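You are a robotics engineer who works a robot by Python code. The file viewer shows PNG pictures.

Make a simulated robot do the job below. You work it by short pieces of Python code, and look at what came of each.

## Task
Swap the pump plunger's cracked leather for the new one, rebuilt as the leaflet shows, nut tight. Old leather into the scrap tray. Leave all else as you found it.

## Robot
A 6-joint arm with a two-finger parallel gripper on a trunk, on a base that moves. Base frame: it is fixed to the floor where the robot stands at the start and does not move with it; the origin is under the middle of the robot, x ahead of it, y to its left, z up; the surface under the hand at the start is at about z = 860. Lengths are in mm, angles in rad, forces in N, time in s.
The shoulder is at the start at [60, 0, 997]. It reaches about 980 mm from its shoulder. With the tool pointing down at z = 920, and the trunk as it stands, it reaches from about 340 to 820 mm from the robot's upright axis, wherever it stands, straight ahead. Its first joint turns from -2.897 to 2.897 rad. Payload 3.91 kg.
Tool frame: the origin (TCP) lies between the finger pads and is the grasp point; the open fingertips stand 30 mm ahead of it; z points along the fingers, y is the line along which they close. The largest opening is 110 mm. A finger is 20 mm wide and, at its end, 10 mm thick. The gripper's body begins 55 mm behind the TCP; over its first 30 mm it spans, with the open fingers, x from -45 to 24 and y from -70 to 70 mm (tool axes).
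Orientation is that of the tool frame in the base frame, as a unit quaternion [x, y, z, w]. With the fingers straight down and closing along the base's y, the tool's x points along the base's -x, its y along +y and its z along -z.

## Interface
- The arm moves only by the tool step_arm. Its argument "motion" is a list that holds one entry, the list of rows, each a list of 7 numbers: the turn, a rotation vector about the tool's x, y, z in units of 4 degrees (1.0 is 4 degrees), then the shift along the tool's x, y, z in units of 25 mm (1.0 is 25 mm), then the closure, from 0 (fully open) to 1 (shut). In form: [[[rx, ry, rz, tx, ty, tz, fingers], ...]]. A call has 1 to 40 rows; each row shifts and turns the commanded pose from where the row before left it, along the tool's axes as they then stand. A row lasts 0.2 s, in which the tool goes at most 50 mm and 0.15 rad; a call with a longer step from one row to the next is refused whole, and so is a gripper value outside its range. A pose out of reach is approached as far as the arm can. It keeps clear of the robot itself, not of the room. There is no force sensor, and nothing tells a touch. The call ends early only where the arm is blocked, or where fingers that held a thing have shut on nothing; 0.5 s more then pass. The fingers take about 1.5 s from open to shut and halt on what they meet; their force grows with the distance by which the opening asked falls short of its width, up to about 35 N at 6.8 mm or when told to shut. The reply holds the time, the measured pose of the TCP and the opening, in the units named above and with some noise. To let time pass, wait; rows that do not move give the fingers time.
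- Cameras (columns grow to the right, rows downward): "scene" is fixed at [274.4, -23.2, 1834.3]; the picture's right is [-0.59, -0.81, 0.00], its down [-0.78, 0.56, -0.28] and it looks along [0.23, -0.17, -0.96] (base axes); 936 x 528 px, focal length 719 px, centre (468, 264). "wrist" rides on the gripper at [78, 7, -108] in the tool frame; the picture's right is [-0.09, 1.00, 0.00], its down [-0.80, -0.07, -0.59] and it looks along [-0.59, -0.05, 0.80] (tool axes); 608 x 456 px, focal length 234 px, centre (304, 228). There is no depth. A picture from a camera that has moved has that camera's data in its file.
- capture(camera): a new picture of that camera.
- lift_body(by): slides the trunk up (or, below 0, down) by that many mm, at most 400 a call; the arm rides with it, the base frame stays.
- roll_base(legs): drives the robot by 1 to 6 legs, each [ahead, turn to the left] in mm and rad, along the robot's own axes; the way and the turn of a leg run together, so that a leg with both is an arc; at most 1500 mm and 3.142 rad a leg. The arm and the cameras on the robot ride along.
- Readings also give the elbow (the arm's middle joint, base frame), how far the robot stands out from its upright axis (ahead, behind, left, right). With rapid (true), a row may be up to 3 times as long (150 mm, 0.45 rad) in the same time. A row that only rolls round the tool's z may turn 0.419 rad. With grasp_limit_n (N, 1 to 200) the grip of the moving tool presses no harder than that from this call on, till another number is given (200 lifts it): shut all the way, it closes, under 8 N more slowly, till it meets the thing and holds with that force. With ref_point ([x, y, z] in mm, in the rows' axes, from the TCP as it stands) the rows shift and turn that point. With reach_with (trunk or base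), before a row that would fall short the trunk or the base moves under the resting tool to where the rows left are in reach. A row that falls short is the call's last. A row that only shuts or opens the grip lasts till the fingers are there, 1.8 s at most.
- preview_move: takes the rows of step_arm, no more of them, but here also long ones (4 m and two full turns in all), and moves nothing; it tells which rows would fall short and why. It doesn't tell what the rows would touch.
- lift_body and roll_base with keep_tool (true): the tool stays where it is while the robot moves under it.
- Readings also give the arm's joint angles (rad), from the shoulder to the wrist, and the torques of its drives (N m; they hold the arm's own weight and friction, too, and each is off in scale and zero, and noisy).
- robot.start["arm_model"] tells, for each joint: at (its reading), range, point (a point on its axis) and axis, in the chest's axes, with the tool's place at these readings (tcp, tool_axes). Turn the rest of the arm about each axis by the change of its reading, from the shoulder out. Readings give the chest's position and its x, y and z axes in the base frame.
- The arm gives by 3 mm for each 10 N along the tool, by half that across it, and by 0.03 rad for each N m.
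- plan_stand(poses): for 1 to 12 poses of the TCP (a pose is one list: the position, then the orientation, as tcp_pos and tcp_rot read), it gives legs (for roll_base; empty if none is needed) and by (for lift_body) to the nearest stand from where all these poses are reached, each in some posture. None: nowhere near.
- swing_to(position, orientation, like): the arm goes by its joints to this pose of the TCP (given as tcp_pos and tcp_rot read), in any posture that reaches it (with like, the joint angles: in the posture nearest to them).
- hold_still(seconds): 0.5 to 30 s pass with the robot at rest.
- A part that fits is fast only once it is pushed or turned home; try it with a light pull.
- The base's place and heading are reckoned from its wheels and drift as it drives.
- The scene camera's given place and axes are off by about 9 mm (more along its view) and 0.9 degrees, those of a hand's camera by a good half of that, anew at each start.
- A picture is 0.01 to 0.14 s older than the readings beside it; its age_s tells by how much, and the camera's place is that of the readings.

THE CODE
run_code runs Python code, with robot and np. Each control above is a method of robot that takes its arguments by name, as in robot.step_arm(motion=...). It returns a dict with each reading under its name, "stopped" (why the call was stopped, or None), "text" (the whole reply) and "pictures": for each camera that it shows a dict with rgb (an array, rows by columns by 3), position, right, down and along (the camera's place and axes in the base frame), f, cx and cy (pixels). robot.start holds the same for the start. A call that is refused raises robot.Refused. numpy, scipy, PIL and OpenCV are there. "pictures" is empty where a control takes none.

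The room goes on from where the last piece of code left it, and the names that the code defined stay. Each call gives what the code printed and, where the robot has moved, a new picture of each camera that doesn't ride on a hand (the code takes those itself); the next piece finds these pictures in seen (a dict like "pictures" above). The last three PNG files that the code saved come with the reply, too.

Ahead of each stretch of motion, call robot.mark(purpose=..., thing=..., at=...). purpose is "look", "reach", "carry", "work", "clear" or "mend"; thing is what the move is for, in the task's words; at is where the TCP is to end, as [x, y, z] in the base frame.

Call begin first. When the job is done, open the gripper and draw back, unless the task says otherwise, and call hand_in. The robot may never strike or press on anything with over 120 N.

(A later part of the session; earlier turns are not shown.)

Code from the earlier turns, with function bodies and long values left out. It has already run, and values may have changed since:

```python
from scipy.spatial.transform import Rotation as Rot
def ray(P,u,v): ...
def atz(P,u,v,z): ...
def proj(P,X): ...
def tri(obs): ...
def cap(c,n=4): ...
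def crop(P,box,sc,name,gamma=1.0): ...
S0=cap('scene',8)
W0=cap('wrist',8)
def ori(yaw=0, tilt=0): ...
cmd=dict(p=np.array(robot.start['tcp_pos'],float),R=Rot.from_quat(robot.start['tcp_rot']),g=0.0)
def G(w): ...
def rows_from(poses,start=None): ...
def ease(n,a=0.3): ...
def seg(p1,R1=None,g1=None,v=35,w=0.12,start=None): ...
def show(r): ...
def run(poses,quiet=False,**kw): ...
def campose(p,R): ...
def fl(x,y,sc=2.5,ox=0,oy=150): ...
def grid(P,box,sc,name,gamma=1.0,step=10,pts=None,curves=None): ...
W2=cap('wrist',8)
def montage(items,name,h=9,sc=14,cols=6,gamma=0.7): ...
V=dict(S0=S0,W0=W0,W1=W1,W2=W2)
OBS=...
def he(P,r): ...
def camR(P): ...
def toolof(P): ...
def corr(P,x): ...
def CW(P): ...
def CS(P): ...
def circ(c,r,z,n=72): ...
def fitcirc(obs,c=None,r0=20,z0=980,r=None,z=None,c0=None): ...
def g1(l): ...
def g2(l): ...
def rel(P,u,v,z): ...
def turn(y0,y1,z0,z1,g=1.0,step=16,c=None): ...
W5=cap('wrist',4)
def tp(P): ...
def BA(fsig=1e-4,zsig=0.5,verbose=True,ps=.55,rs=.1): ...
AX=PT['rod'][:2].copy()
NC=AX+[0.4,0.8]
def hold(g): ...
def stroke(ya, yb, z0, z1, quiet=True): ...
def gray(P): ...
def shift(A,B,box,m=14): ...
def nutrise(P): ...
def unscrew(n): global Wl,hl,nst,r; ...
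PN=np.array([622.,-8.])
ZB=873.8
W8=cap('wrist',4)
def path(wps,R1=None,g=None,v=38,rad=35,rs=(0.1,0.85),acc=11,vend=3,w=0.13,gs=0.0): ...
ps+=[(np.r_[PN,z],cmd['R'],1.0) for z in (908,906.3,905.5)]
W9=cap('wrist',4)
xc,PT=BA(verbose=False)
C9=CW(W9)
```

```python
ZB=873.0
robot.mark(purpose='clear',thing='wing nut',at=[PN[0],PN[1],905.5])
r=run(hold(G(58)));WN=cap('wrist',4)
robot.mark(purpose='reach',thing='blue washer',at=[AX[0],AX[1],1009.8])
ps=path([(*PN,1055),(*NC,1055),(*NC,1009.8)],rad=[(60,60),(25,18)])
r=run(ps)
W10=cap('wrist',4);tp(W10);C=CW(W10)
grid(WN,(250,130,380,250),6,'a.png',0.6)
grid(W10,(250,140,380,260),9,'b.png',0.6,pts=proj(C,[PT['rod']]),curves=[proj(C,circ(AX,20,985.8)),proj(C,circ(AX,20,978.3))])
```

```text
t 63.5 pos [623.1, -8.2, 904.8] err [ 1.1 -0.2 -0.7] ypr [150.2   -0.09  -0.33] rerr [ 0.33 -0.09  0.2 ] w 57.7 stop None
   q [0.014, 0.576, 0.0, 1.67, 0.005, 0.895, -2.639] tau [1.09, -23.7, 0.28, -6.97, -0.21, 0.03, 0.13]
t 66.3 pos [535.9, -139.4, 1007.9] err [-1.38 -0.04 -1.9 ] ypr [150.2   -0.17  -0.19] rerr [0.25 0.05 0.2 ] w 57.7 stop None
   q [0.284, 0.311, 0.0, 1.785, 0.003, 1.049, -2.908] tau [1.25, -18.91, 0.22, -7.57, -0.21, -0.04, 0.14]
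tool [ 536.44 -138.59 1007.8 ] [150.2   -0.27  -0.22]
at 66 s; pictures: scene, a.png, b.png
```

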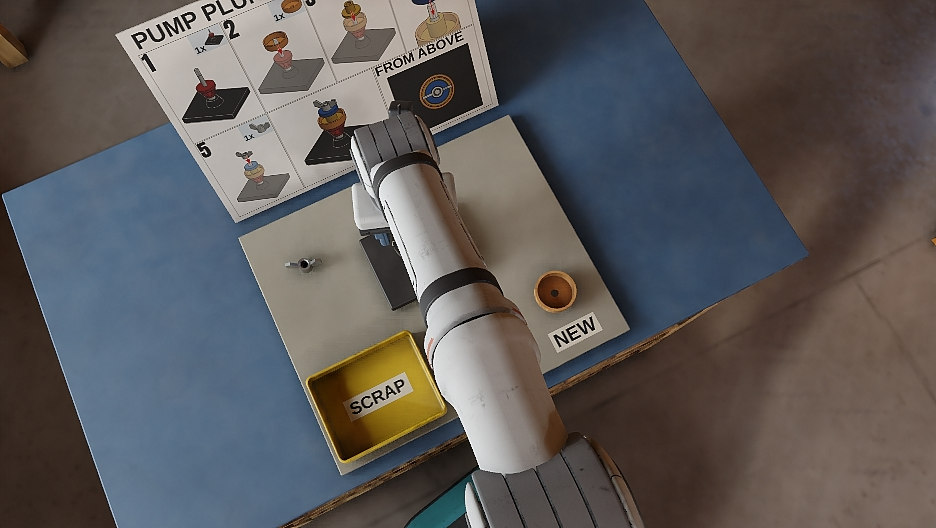

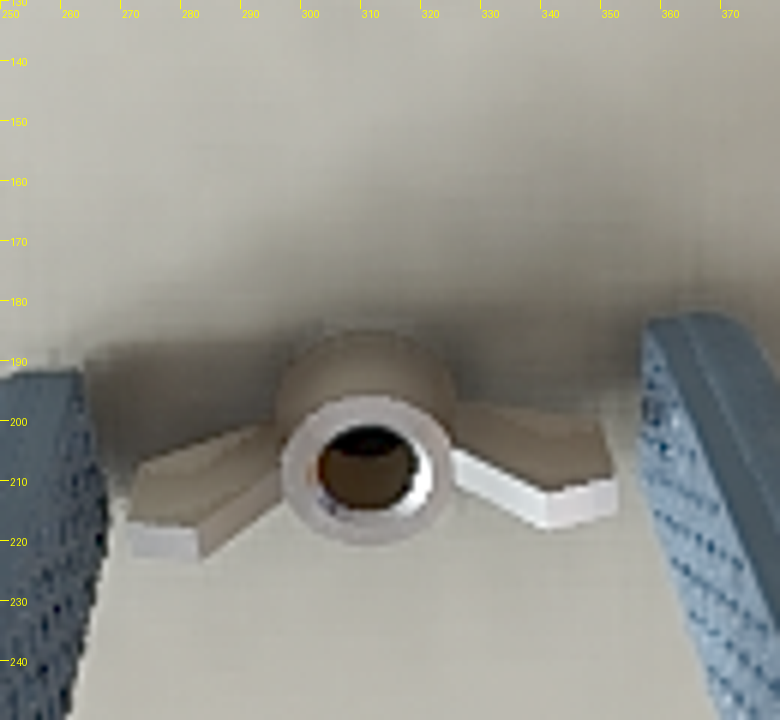

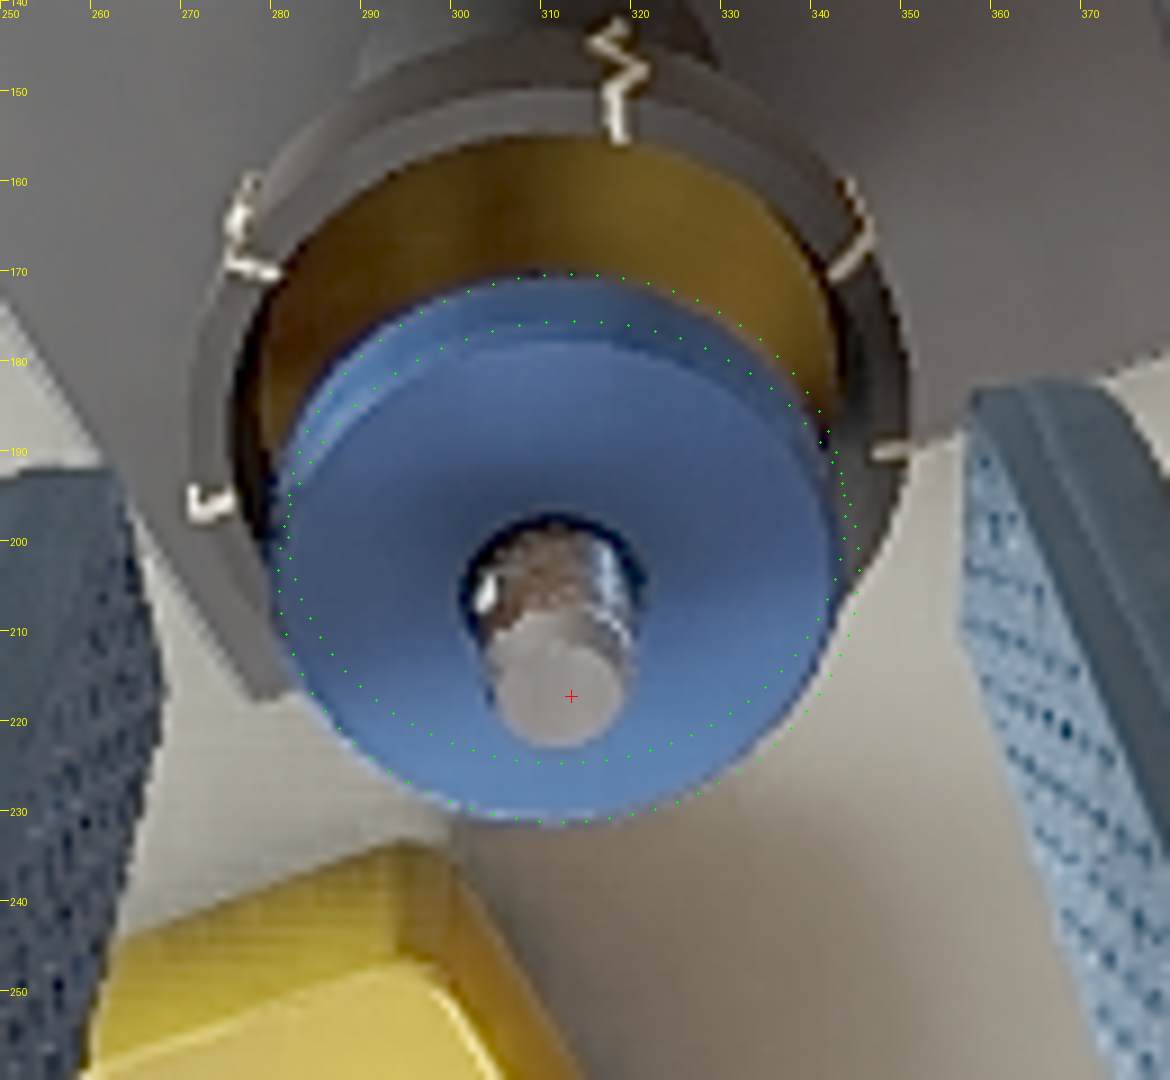

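```python
PW=np.array([555.,5.])
r=run([(np.r_[NC,1011.2],cmd['R'],cmd['g']),(np.r_[NC,1011.2],cmd['R'],1.0)],grasp_limit_n=22)
W11=cap('wrist',4);tp(W11)
robot.mark(purpose='carry',thing='blue washer',at=[PW[0],PW[1],904.5])
if 36<r['grip_width']<42:
    ps=path([(*NC,1058),(*PW,1050),(*PW,910)],rad=[(14,30),(70,70)],acc=9)
    ps+=[(np.r_[PW,z],cmd['R'],1.0) for z in (907,905.2,904.2)]
    r=run(ps)
W12=cap('wrist',4);tp(W12)
grid(W11,(250,140,380,260),6,'a.png',0.6)
grid(W12,(200,100,440,290),5,'b.png',0.6)
```

```text
t 67.9 pos [537.2, -138.5, 1009.3] err [-0.08  0.86 -1.9 ] ypr [150.2   -0.17  -0.19] rerr [0.25 0.05 0.2 ] w 36.2 stop None
   q [0.284, 0.311, 0.0, 1.78, 0.003, 1.052, -2.908] tau [1.02, -17.52, 0.23, -7.78, -0.18, 0.04, 0.11]
tool [ 536.05 -139.62 1010.43] [150.18  -0.36  -0.26]
t 71.2 pos [555.7, 5.4, 903.5] err [ 0.7  0.4 -0.7] ypr [150.2   -0.09  -0.33] rerr [ 0.33 -0.09  0.2 ] w 36.3 stop None
   q [-0.009, 0.442, 0.0, 1.909, 0.005, 0.791, -2.618] tau [-0.23, -18.91, 0.23, -5.37, -0.11, -0.11, 0.1]
tool [553.28   5.41 904.92] [150.32  -0.2   -0.34]
at 71 s; pictures: scene, a.png, b.png
```

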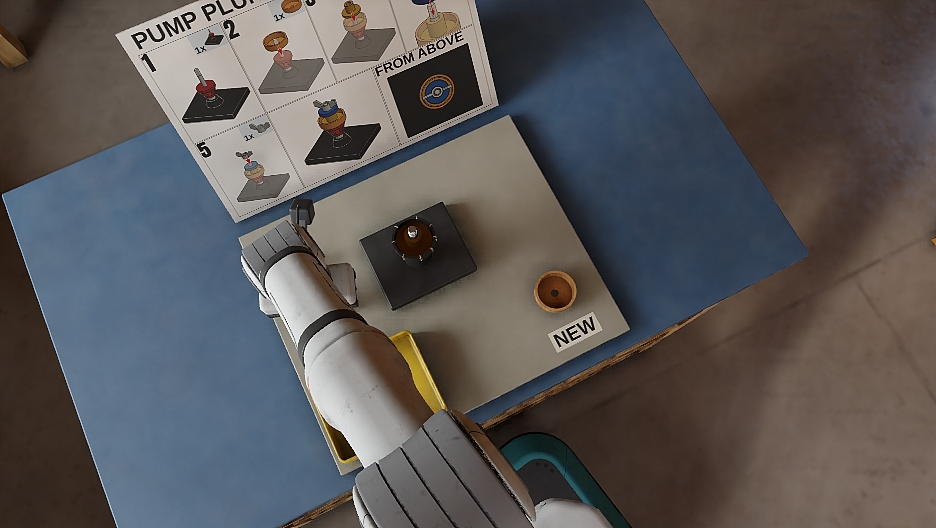

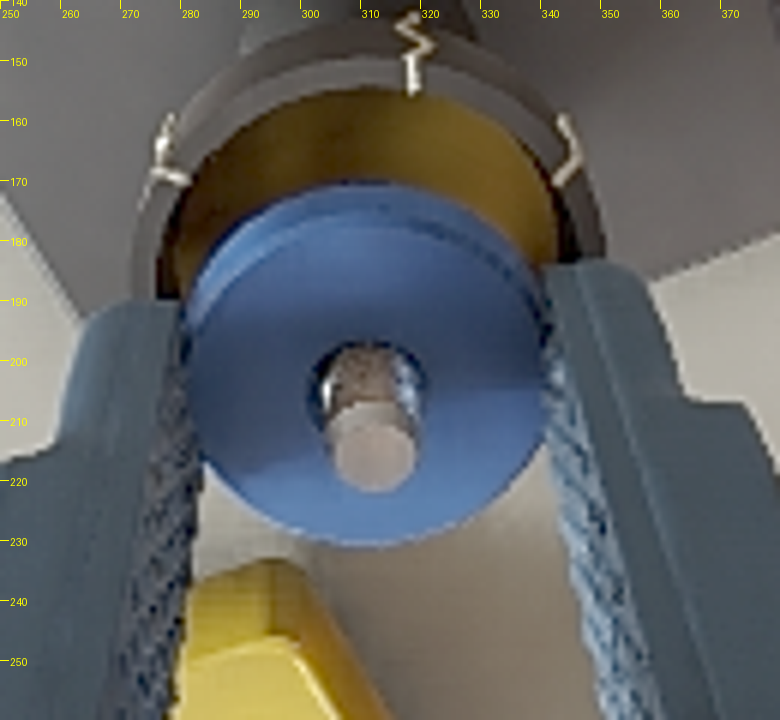

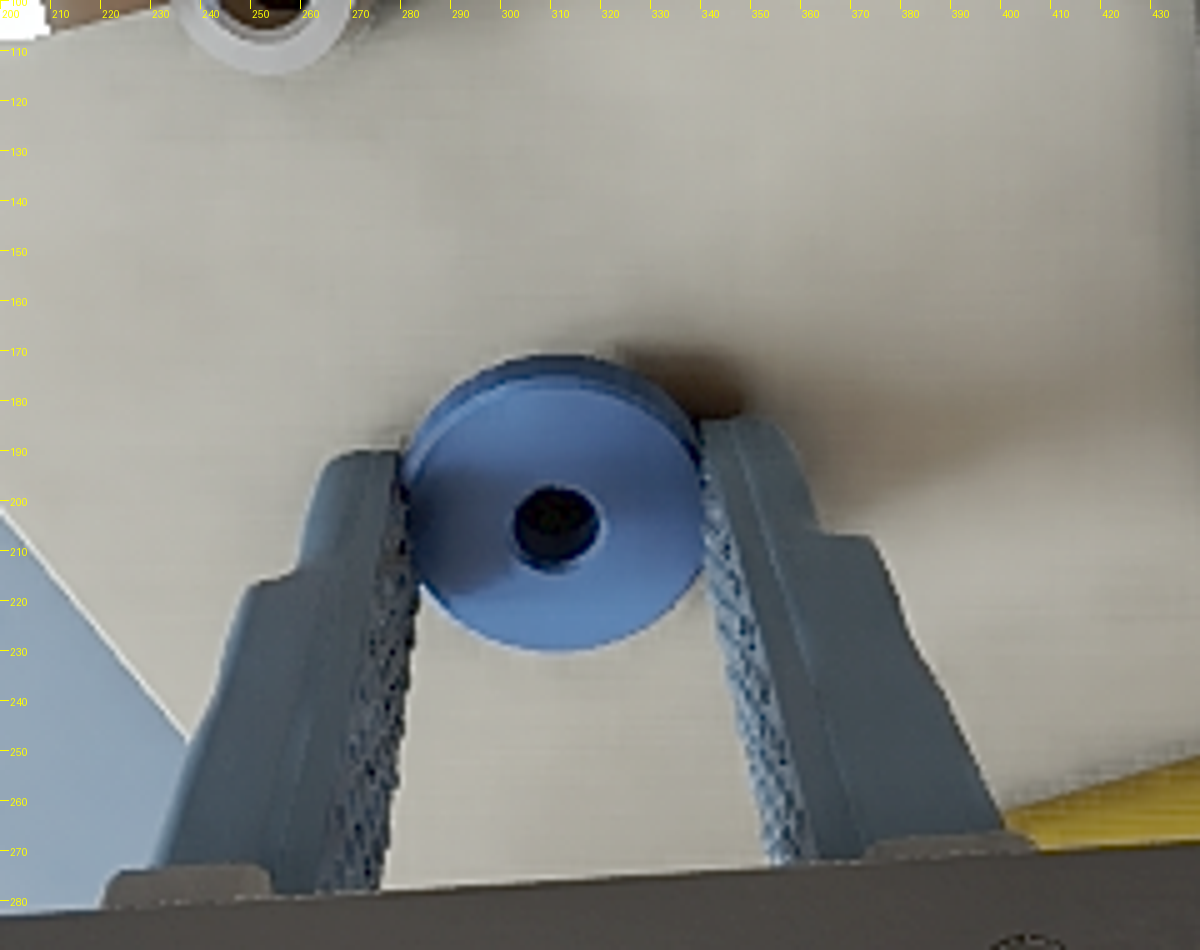

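```python
robot.mark(purpose='clear',thing='blue washer',at=[PW[0],PW[1],904.2])
r=run(hold(G(50)));WW=cap('wrist',4)
robot.mark(purpose='reach',thing='brass follower',at=[AX[0],AX[1],999.8])
ps=path([(*PW,1055),(*NC,1055),(*NC,999.8)],R1=ori(120),g=G(38),gs=0.2,rad=[(60,60),(25,20)])
r=run(ps)
W13=cap('wrist',4);tp(W13);C=CW(W13)
grid(WW,(250,130,380,250),6,'a.png',0.6)
grid(W13,(250,140,380,260),9,'b.png',0.5,pts=proj(C,[PT['rod']]),curves=[proj(C,circ(AX,11,978.3)),proj(C,circ(AX,28,965.5))])
```

```text
t 72.0 pos [555.6, 6.1, 902.3] err [ 0.6  1.1 -1.9] ypr [150.2   -0.09  -0.33] rerr [ 0.33 -0.09  0.2 ] w 50.3 stop None
   q [-0.009, 0.443, 0.0, 1.911, 0.005, 0.787, -2.616] tau [0.91, -20.13, 0.27, -6.69, -0.22, 0.12, 0.13]
t 74.8 pos [536.6, -138.9, 996.8] err [-0.68  0.46 -3.  ] ypr [120.15  -0.26   0.02] rerr [0.21 0.14 0.16] w 38.5 stop None
   q [0.286, 0.321, 0.0, 1.799, 0.005, 1.025, -2.386] tau [1.52, -18.36, 0.27, -7.29, -0.27, -0.07, 0.07]
tool [ 534.23 -139.04  998.12] [120.24  -0.3   -0.06]
at 75 s; pictures: scene, a.png, b.png
```

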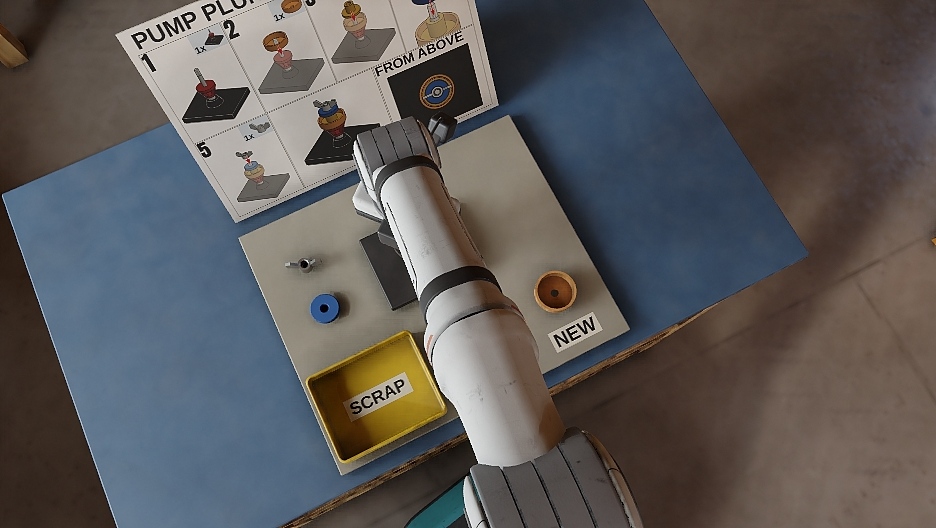

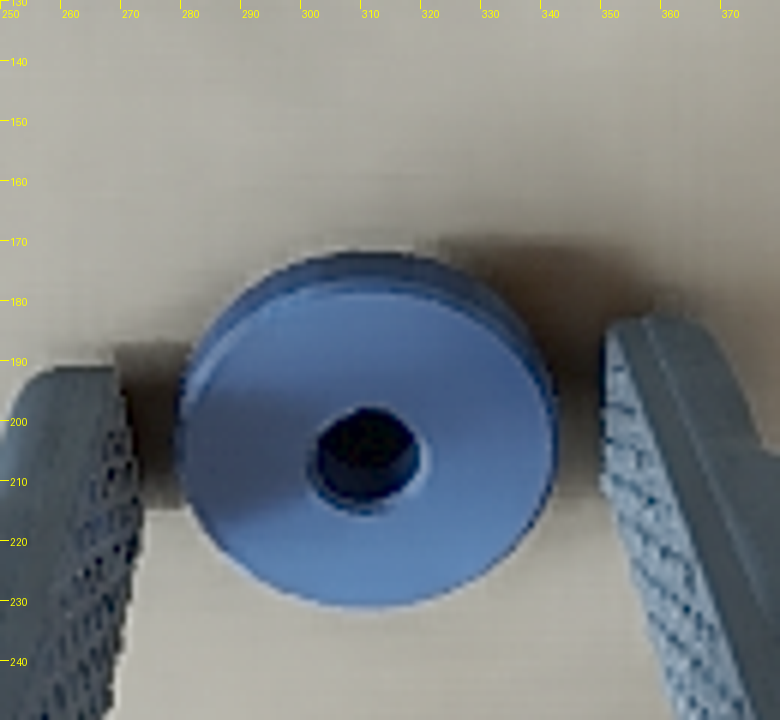

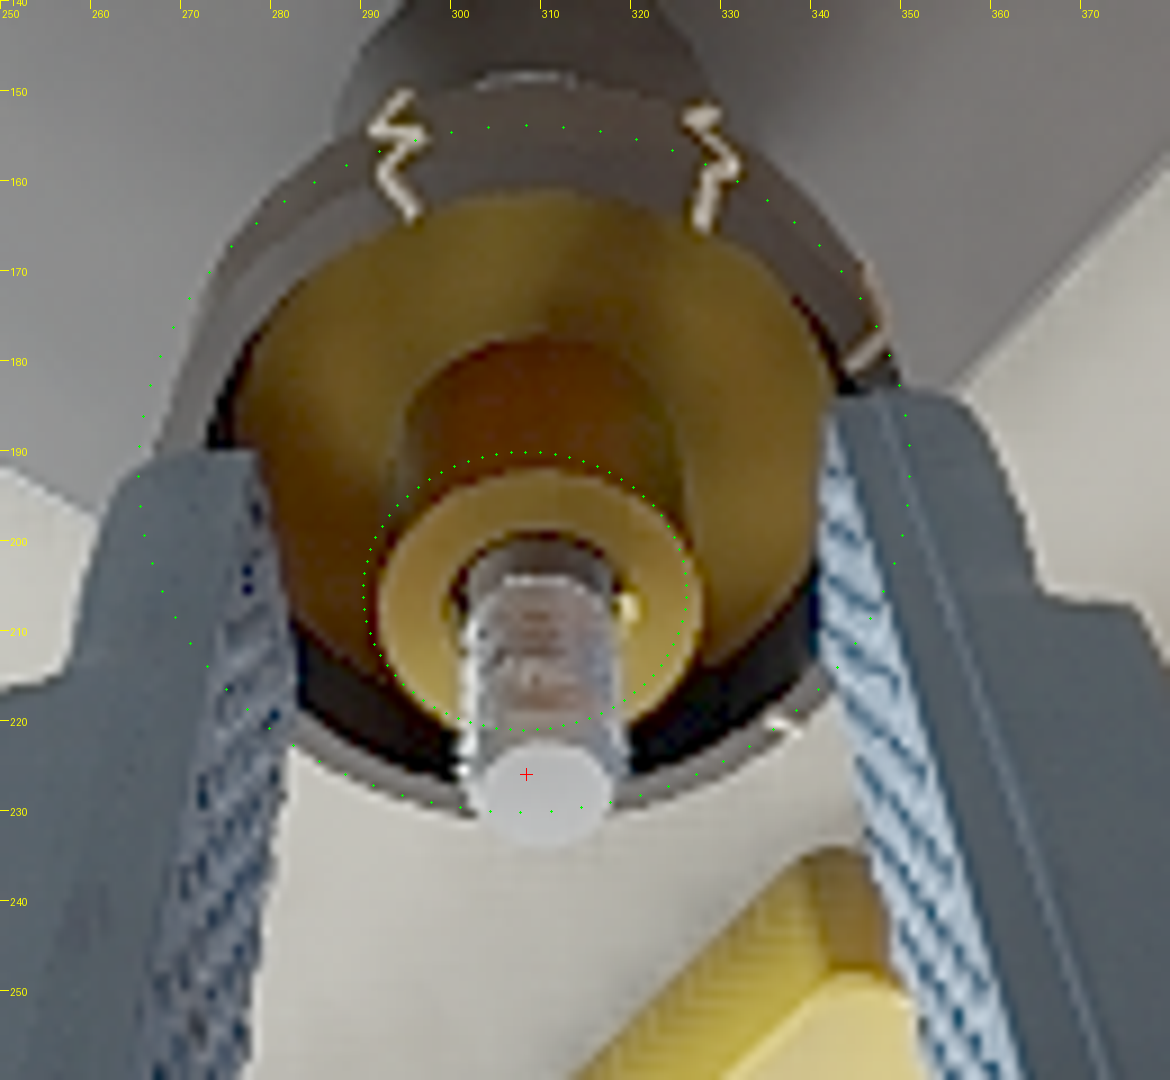

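```python
PF=np.array([512.,-278.])
r=run(hold(1.0),grasp_limit_n=25)
W14=cap('wrist',4);tp(W14)
robot.mark(purpose='carry',thing='brass follower',at=[PF[0],PF[1],918])
if 17<r['grip_width']<24:
    ps=path([(*NC,1078),(*PF,1070),(*PF,924)],rad=[(14,30),(70,70)],acc=7)
    r=run(ps)
W15=cap('wrist',4);tp(W15)
grid(W14,(250,140,380,260),6,'a.png',0.6)
grid(W15,(250,140,380,260),9,'b.png',0.6)
grid(W15,(0,0,608,290),2.5,'c.png',0.6,step=50)
```

```text
t 76.3 pos [537.1, -139.0, 997.2] err [-0.18  0.36 -2.6 ] ypr [120.15  -0.3    0.17] rerr [0.17 0.3  0.16] w 21.5 stop None
   q [0.286, 0.323, 0.0, 1.796, 0.002, 1.028, -2.384] tau [0.95, -18.31, 0.15, -7.39, -0.17, -0.09, 0.1]
tool [ 534.86 -139.57  999.98] [120.21  -0.36   0.1 ]
t 79.5 pos [513.5, -278.2, 922.6] err [ 1.5 -0.2 -1.4] ypr [120.15  -0.26   0.02] rerr [0.21 0.14 0.16] w 21.5 stop None
   q [0.552, 0.489, 0.0, 1.766, 0.002, 0.892, -2.649] tau [0.93, -22.43, 0.26, -7.16, -0.2, -0.04, 0.12]
tool [ 512.2  -278.07  923.04] [120.23  -0.39  -0.08]
at 80 s; pictures: scene, a.png, b.png, c.png
```

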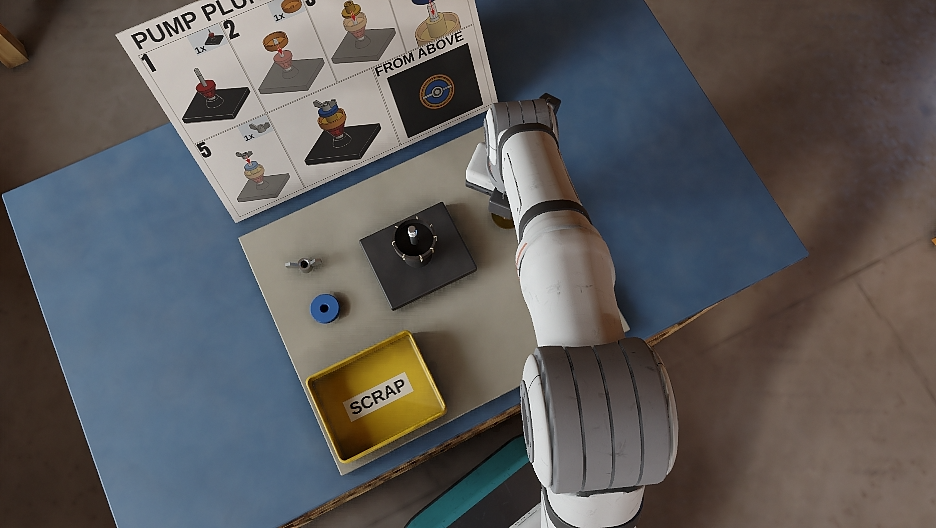

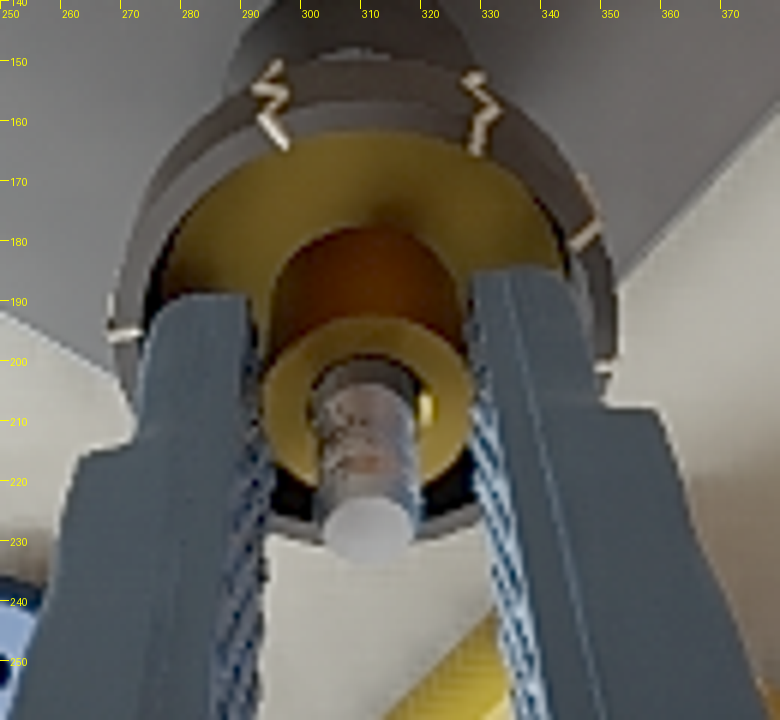

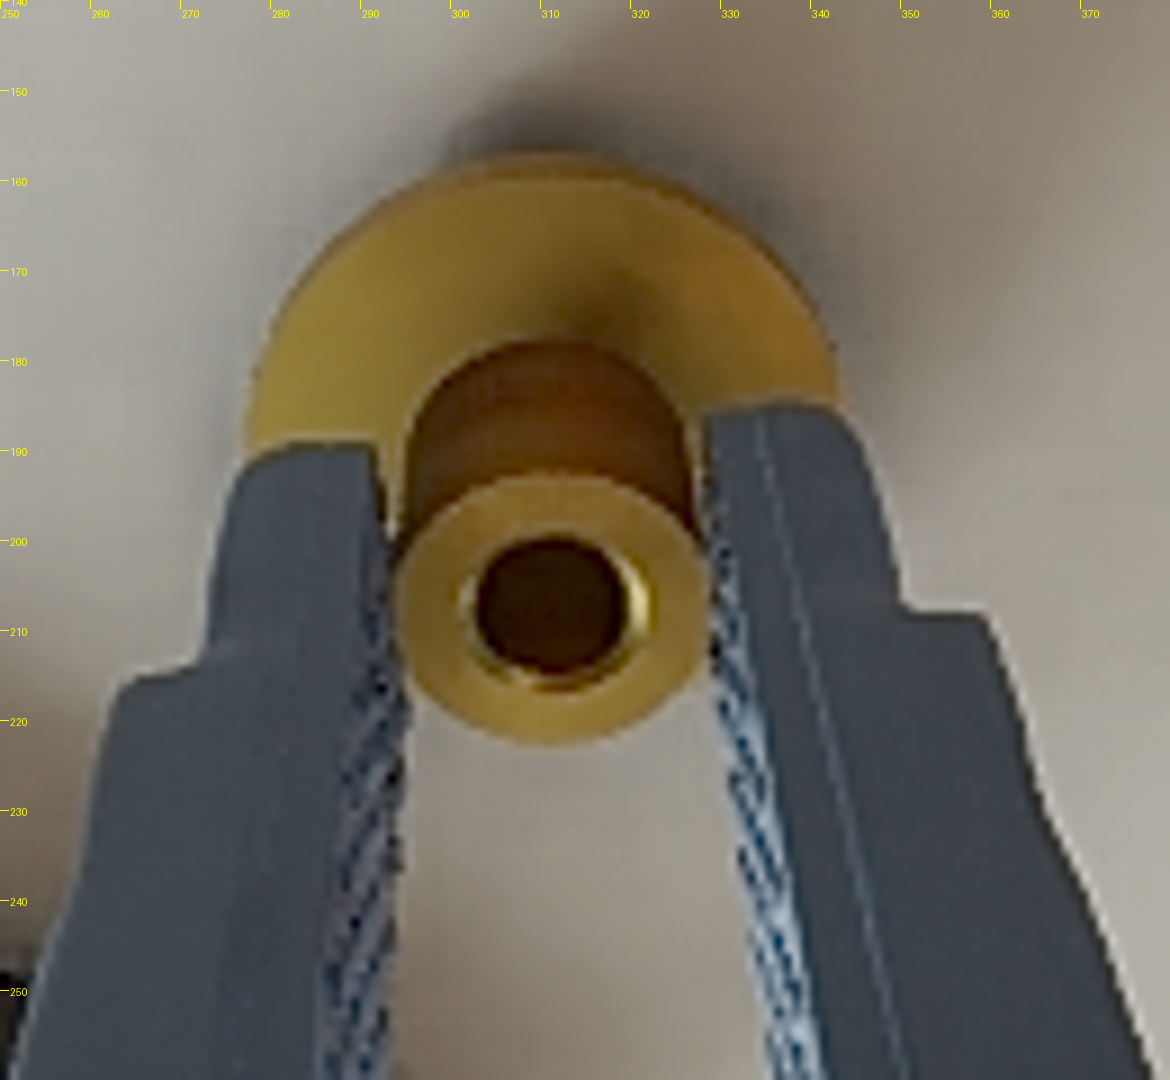

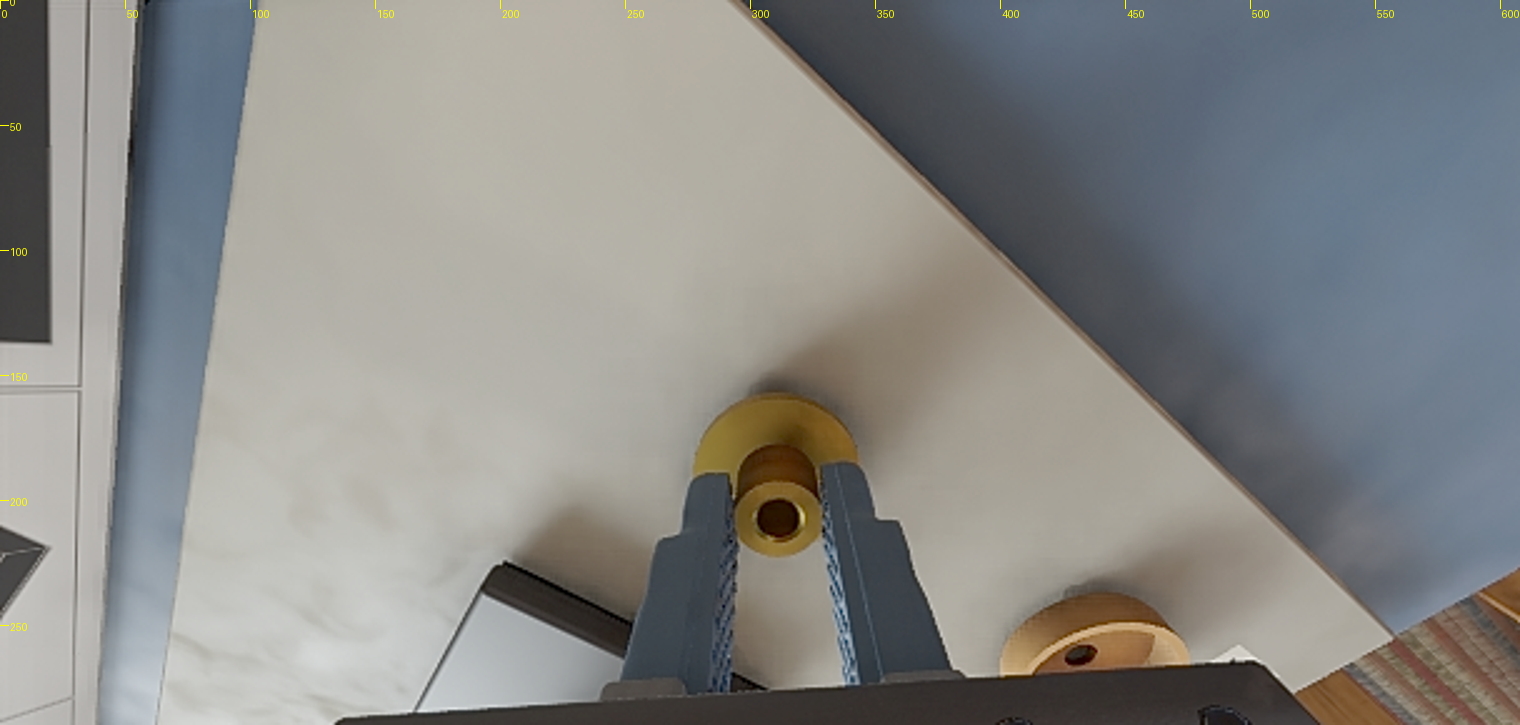

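```python
C=CW(W15);g9=lambda l:[(250+x/9,140+y/9) for x,y in l]
p,R=toolof(W15)
top=fitcirc([(C,g9([(553,472),(395,607),(710,607),(553,745),(440,512),(665,512),(440,700),(665,700)]))],c0=PF,z=p[2]-19.5);print(top)
print('boss foot',fitcirc([(C,g9([(550,339),(450,378),(650,380),(407,450),(688,450)]))],c=top[0],r=11,z0=880))
d=fitcirc([(C,g9([(545,180),(246,430),(838,385),(330,250),(760,252)]))],c=top[0],r0=23,z0=880);print('disc top',d)
print('disc bot',fitcirc([(C,g9([(545,152),(420,182),(680,186)]))],c=top[0],r=d[1],z0=880))
C5=CW(W5);SS=CS(S0)
print('new hole',tri([(SS,554.7,293),(CW(W0),365,191),(C5,465.5,195.8),(C,432.3,262)]))
for z in (873,915):
  print([atz(SS,u,v,z) for u,v in[(408,331),(447,412),(338,463),(306,379),(379,397)]])
print('tray corner',tri([(SS,407,333),(CW(W2),359,23),(C5,297,243)]))
grid(W5,(430,165,510,230),12,'a.png',0.8)
grid(S0,(530,265,582,317),16,'b.png',0.8)
grid(seen['scene'],(385,210,445,275),14,'c.png',0.5)
```

```text
(array([ 512.68, -279.  ]), np.float64(10.776286658809726), np.float64(903.544502895592), np.float64(0.12250870095568873))
boss foot (array([ 512.68, -279.  ]), 11, np.float64(883.9470182347546), np.float64(0.15177490222996373))
disc top (array([ 512.68, -279.  ]), np.float64(22.86334365309135), np.float64(882.5959049613857), np.float64(0.347359966472944))
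disc bot (array([ 512.68, -279.  ]), np.float64(22.86334365309135), np.float64(878.6219273877539), np.float64(0.20063580995455496))
new hole (array([ 382.23, -258.75,  876.63]), [0.1, 0.46, 0.53, 0.59])
[array([461.64, -67.84, 873.  ]), array([343.32, -45.42, 873.  ]), array([376.54, 105.2 , 873.  ]), array([491.23,  78.16, 873.  ]), array([413.24,  14.51, 873.  ])]
[array([453.41, -65.87, 915.  ]), array([340.24, -44.43, 915.  ]), array([372.02,  99.62, 915.  ]), array([481.71,  73.76, 915.  ]), array([407.12,  12.89, 915.  ])]
tray corner (array([455.36, -64.97, 901.41]), [1.24, 1.65, 0.79])
at 80 s; pictures: a.png, b.png, c.png
```

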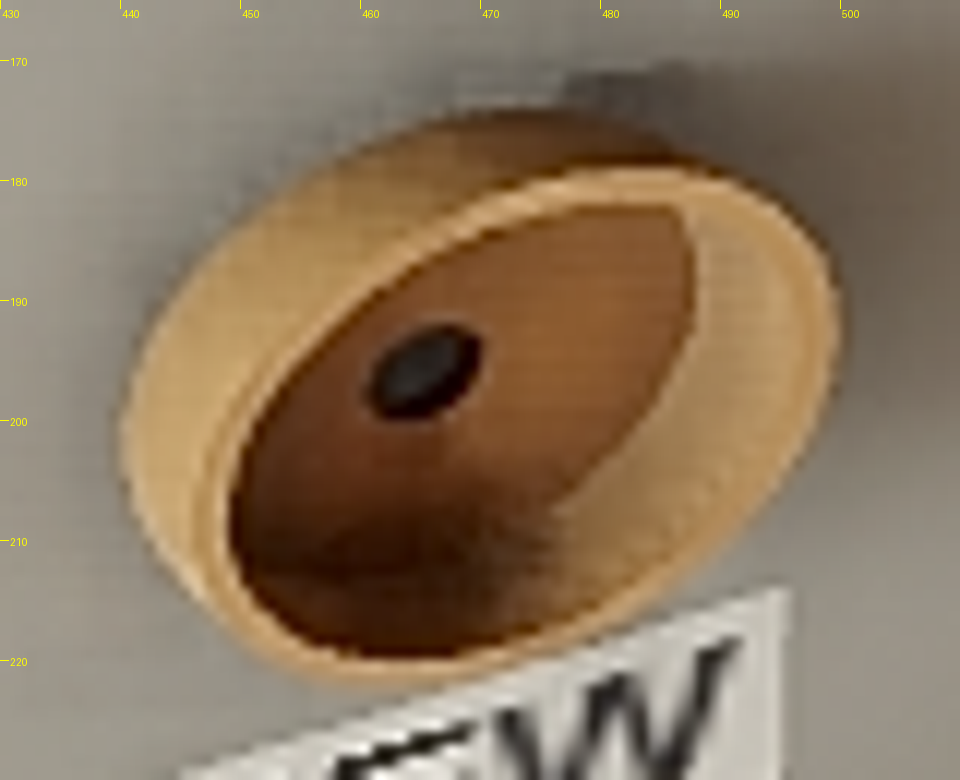

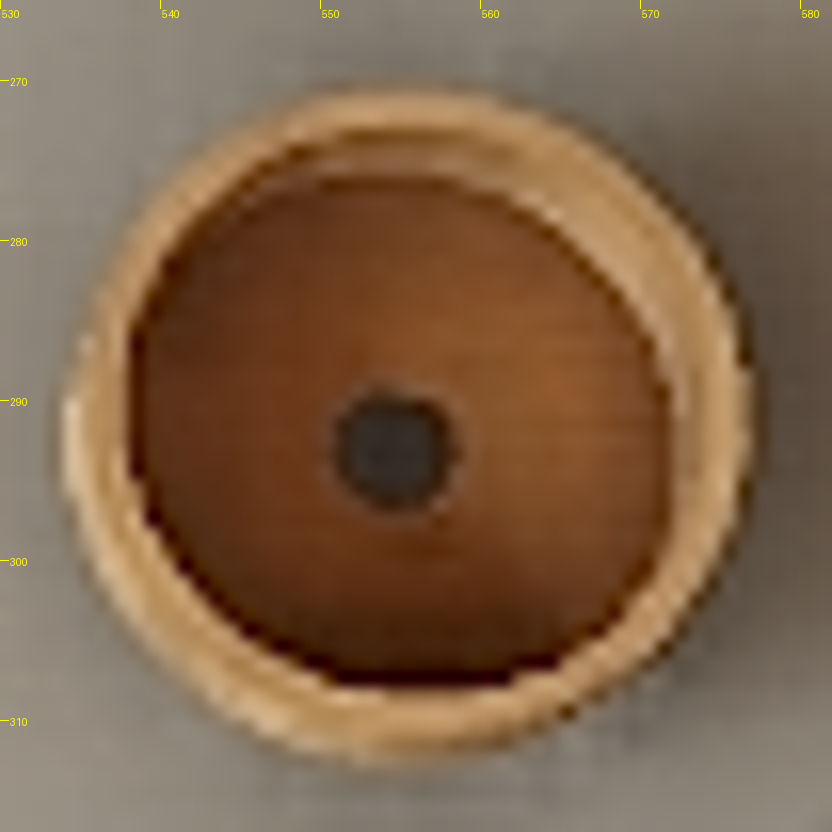

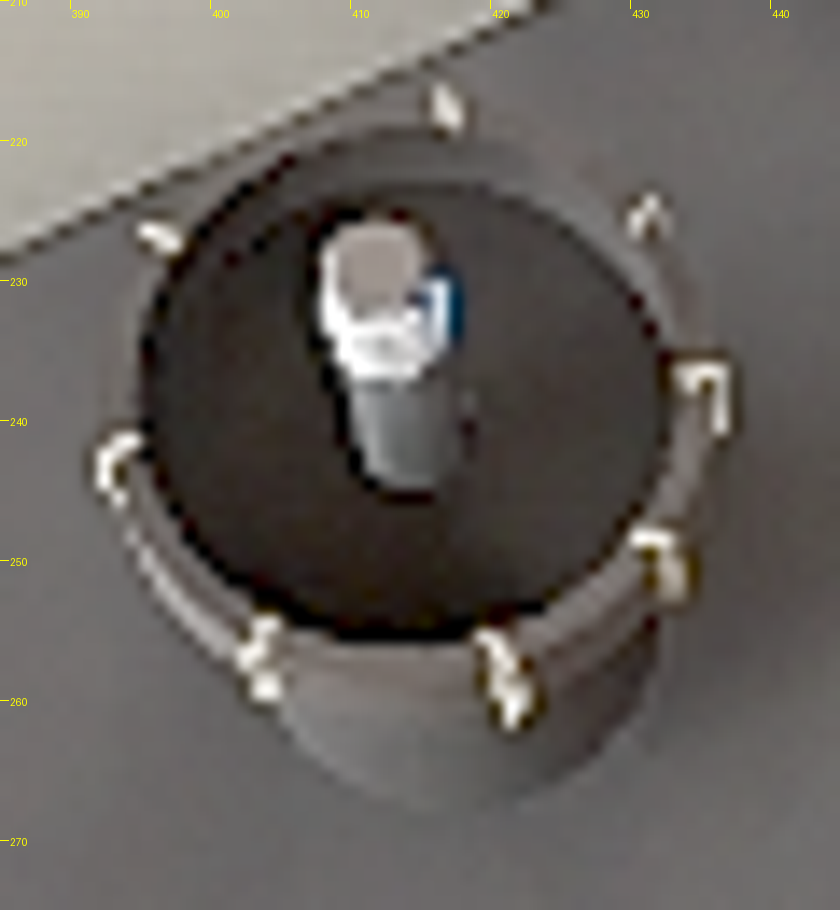

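```python
r=run([(np.r_[PF,z],cmd['R'],1.0) for z in (922,919.8,918.4)])
robot.mark(purpose='clear',thing='brass follower',at=[PF[0],PF[1],918.4])
r=run(hold(G(38)));WFo=cap('wrist',4)
robot.mark(purpose='reach',thing='cracked leather',at=[AX[0],AX[1],983.5])
ps=path([(*PF,1055),(*NC,1055),(*NC,983.5)],g=G(74),gs=0.08,rad=[(60,60),(20,25)])
r=run(ps)
W16=cap('wrist',4);tp(W16);C=CW(W16)
grid(WFo,(250,140,380,260),6,'a.png',0.6)
grid(W16,(235,140,395,270),8,'b.png',0.5,pts=proj(C,[PT['rod']]),curves=[proj(C,circ(AX,28,965.5))])
```

```text
t 80.3 pos [512.0, -278.3, 919.4] err [ 0.  -0.3  1. ] ypr [120.15  -0.2    0.11] rerr [0.11 0.2  0.16] w 21.5 stop None
   q [0.552, 0.49, 0.0, 1.773, 0.002, 0.881, -2.649] tau [-0.06, -20.16, 0.2, -5.27, -0.11, 0.27, 0.15]
t 81.5 pos [512.5, -277.6, 917.9] err [ 0.5  0.4 -0.5] ypr [120.15  -0.2    0.11] rerr [0.11 0.2  0.16] w 38.4 stop None
   q [0.552, 0.494, 0.0, 1.775, 0.002, 0.878, -2.649] tau [0.99, -22.1, 0.24, -7.03, -0.2, 0.02, 0.12]
t 84.4 pos [539.6, -140.4, 981.2] err [ 2.32 -1.04 -2.3 ] ypr [120.15  -0.2    0.11] rerr [0.11 0.2  0.16] w 74.0 stop None
   q [0.284, 0.342, 0.0, 1.819, 0.002, 0.984, -2.381] tau [1.1, -19.35, 0.28, -7.41, -0.22, 0.05, 0.09]
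tool [ 536.81 -138.47  980.94] [120.11  -0.32  -0.01]
at 84 s; pictures: scene, a.png, b.png
```

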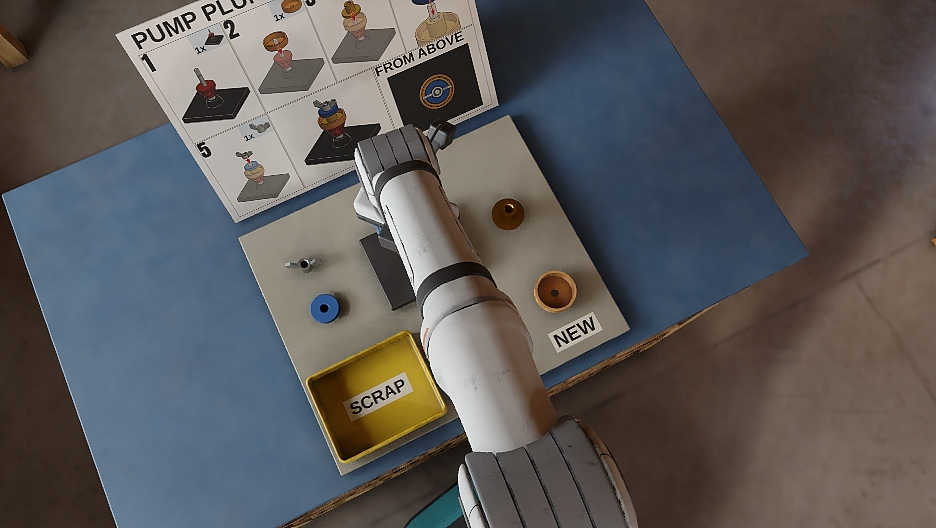

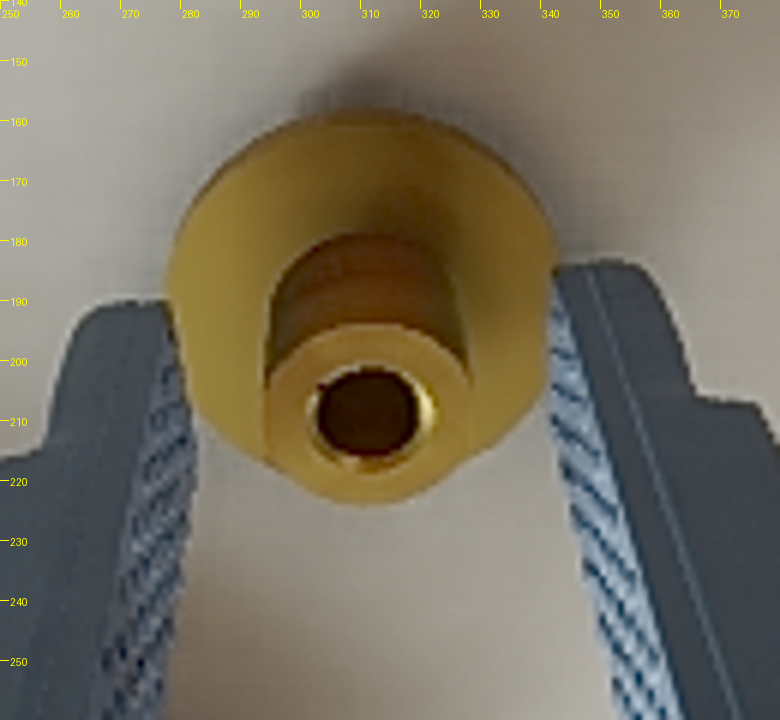

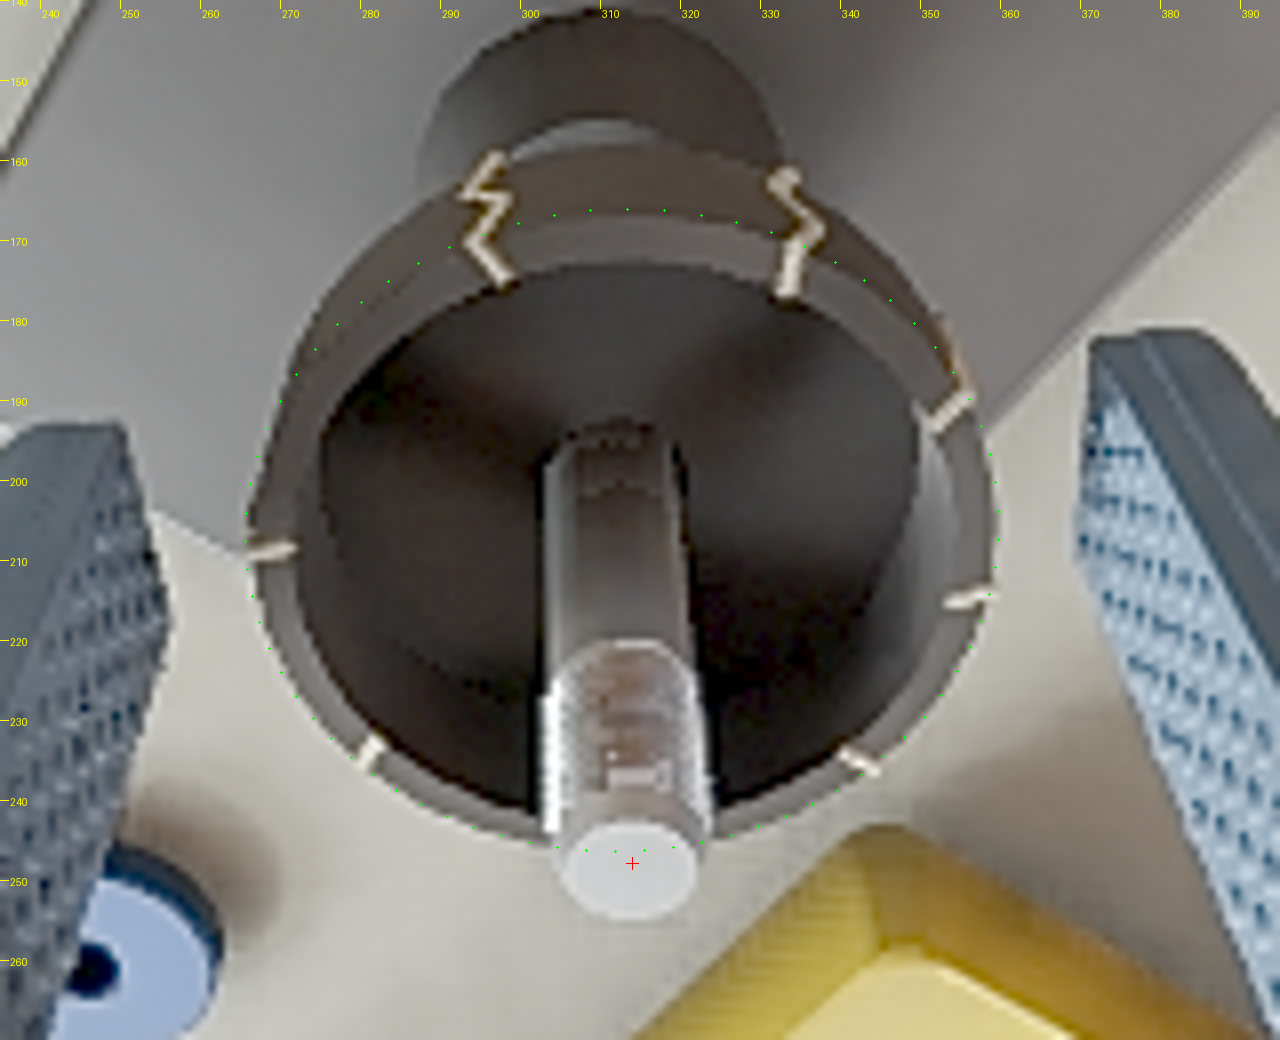

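```python
PS=np.array([412.,12.])
r=run(hold(1.0),grasp_limit_n=22)
W17=cap('wrist',4);tp(W17)
robot.mark(purpose='carry',thing='cracked leather',at=[PS[0],PS[1],910])
ok=50<r['grip_width']<58
if ok:
    r=run(path([(*NC,1046)],acc=6))
W18=cap('wrist',4);tp(W18)
grid(W17,(235,140,395,270),5,'a.png',0.5)
grid(W18,(235,120,395,270),7,'b.png',0.5,pts=proj(CW(W18),[PT['rod']]))
```

```text
t 85.7 pos [539.2, -139.9, 981.7] err [ 1.92 -0.54 -1.8 ] ypr [120.15  -0.2    0.11] rerr [0.11 0.2  0.16] w 54.6 stop None
   q [0.283, 0.342, 0.0, 1.819, 0.002, 0.986, -2.379] tau [0.65, -18.36, 0.27, -7.43, -0.3, 0.09, 0.16]
tool [ 536.43 -138.03  981.33] [120.1   -0.32   0.05]
t 87.2 pos [536.0, -138.1, 1044.8] err [-1.28  1.26 -1.2 ] ypr [120.    -0.24   0.27] rerr [ 0.07  0.36 -0.  ] w 54.6 stop None
   q [0.283, 0.278, 0.0, 1.726, 0.002, 1.143, -2.379] tau [1.52, -17.46, 0.13, -8.05, -0.16, 0.07, 0.07]
tool [ 535.85 -137.24 1045.37] [120.14  -0.28   0.08]
at 87 s; pictures: scene, a.png, b.png
```

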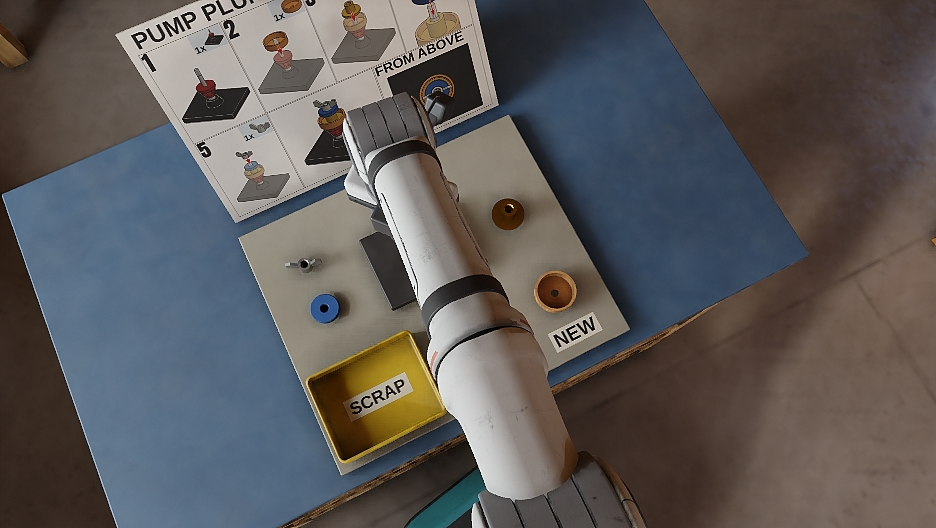

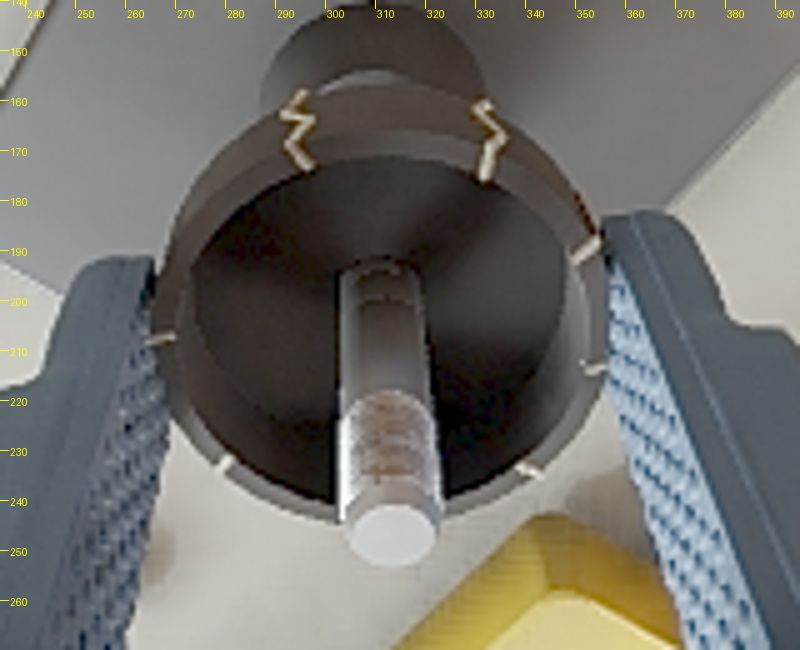

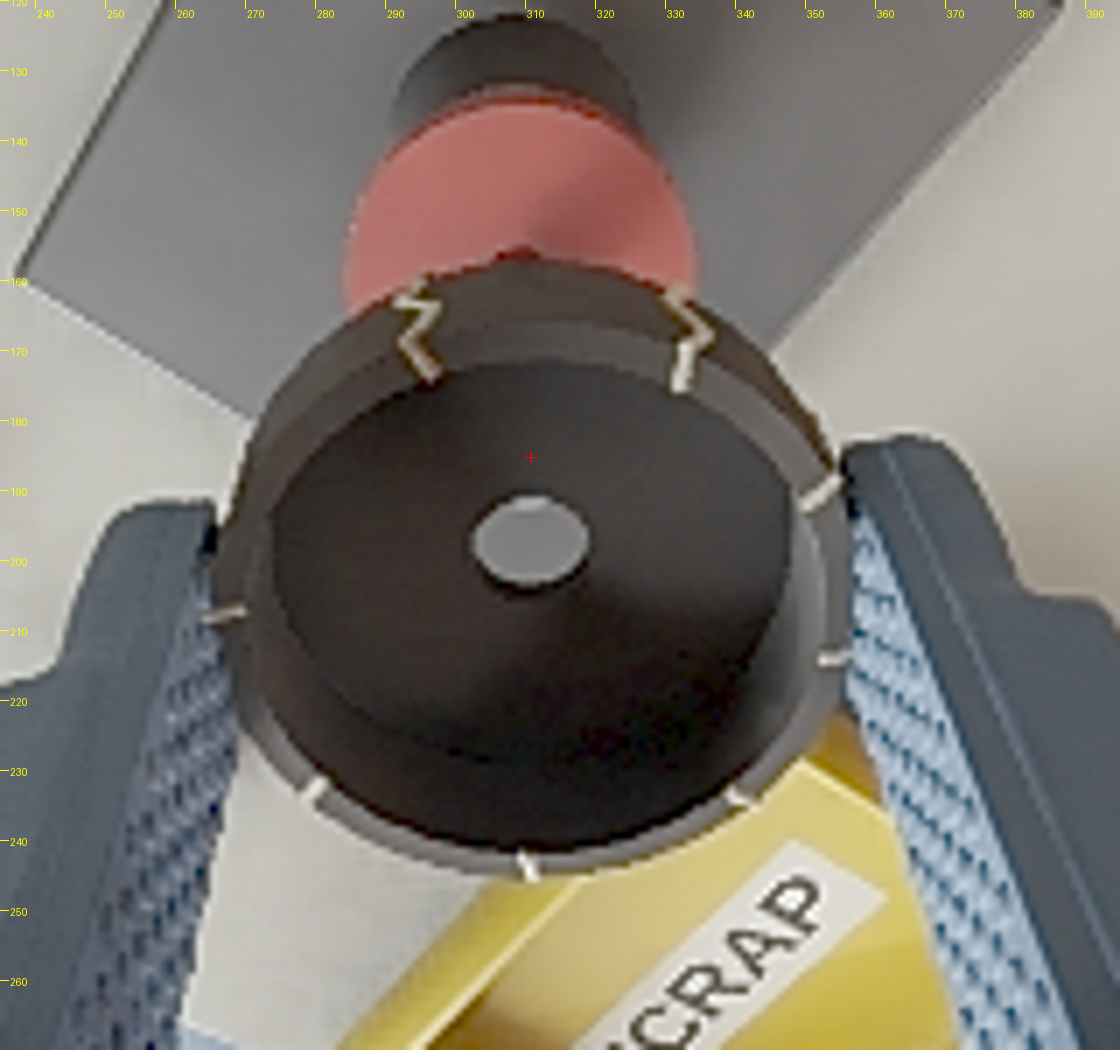

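```python
ps=path([(*PS,1052),(*PS,914)],rad=[(75,80)])
ps+=[(np.r_[PS,z],cmd['R'],1.0) for z in (911,909.5)]
print(robot.preview_move(motion=[rows_from(ps)])['text'])
r=run(ps)
W19=cap('wrist',4);tp(W19)
grid(W19,(0,0,608,290),2.5,'a.png',0.7,step=50)
```

```text
every row is in reach
t 90.1 pos [411.9, 12.9, 910.4] err [-0.1  0.9  0.9] ypr [120.    -0.2    0.11] rerr [ 0.11  0.2  -0.  ] w 54.6 stop None
   q [-0.035, 0.152, 0.0, 2.337, 0.003, 0.656, -2.063] tau [1.23, -9.91, 0.25, -3.78, -0.22, -0.21, 0.08]
tool [409.13  11.97 911.36] [120.13  -0.28   0.17]
at 90 s; pictures: scene, a.png
```

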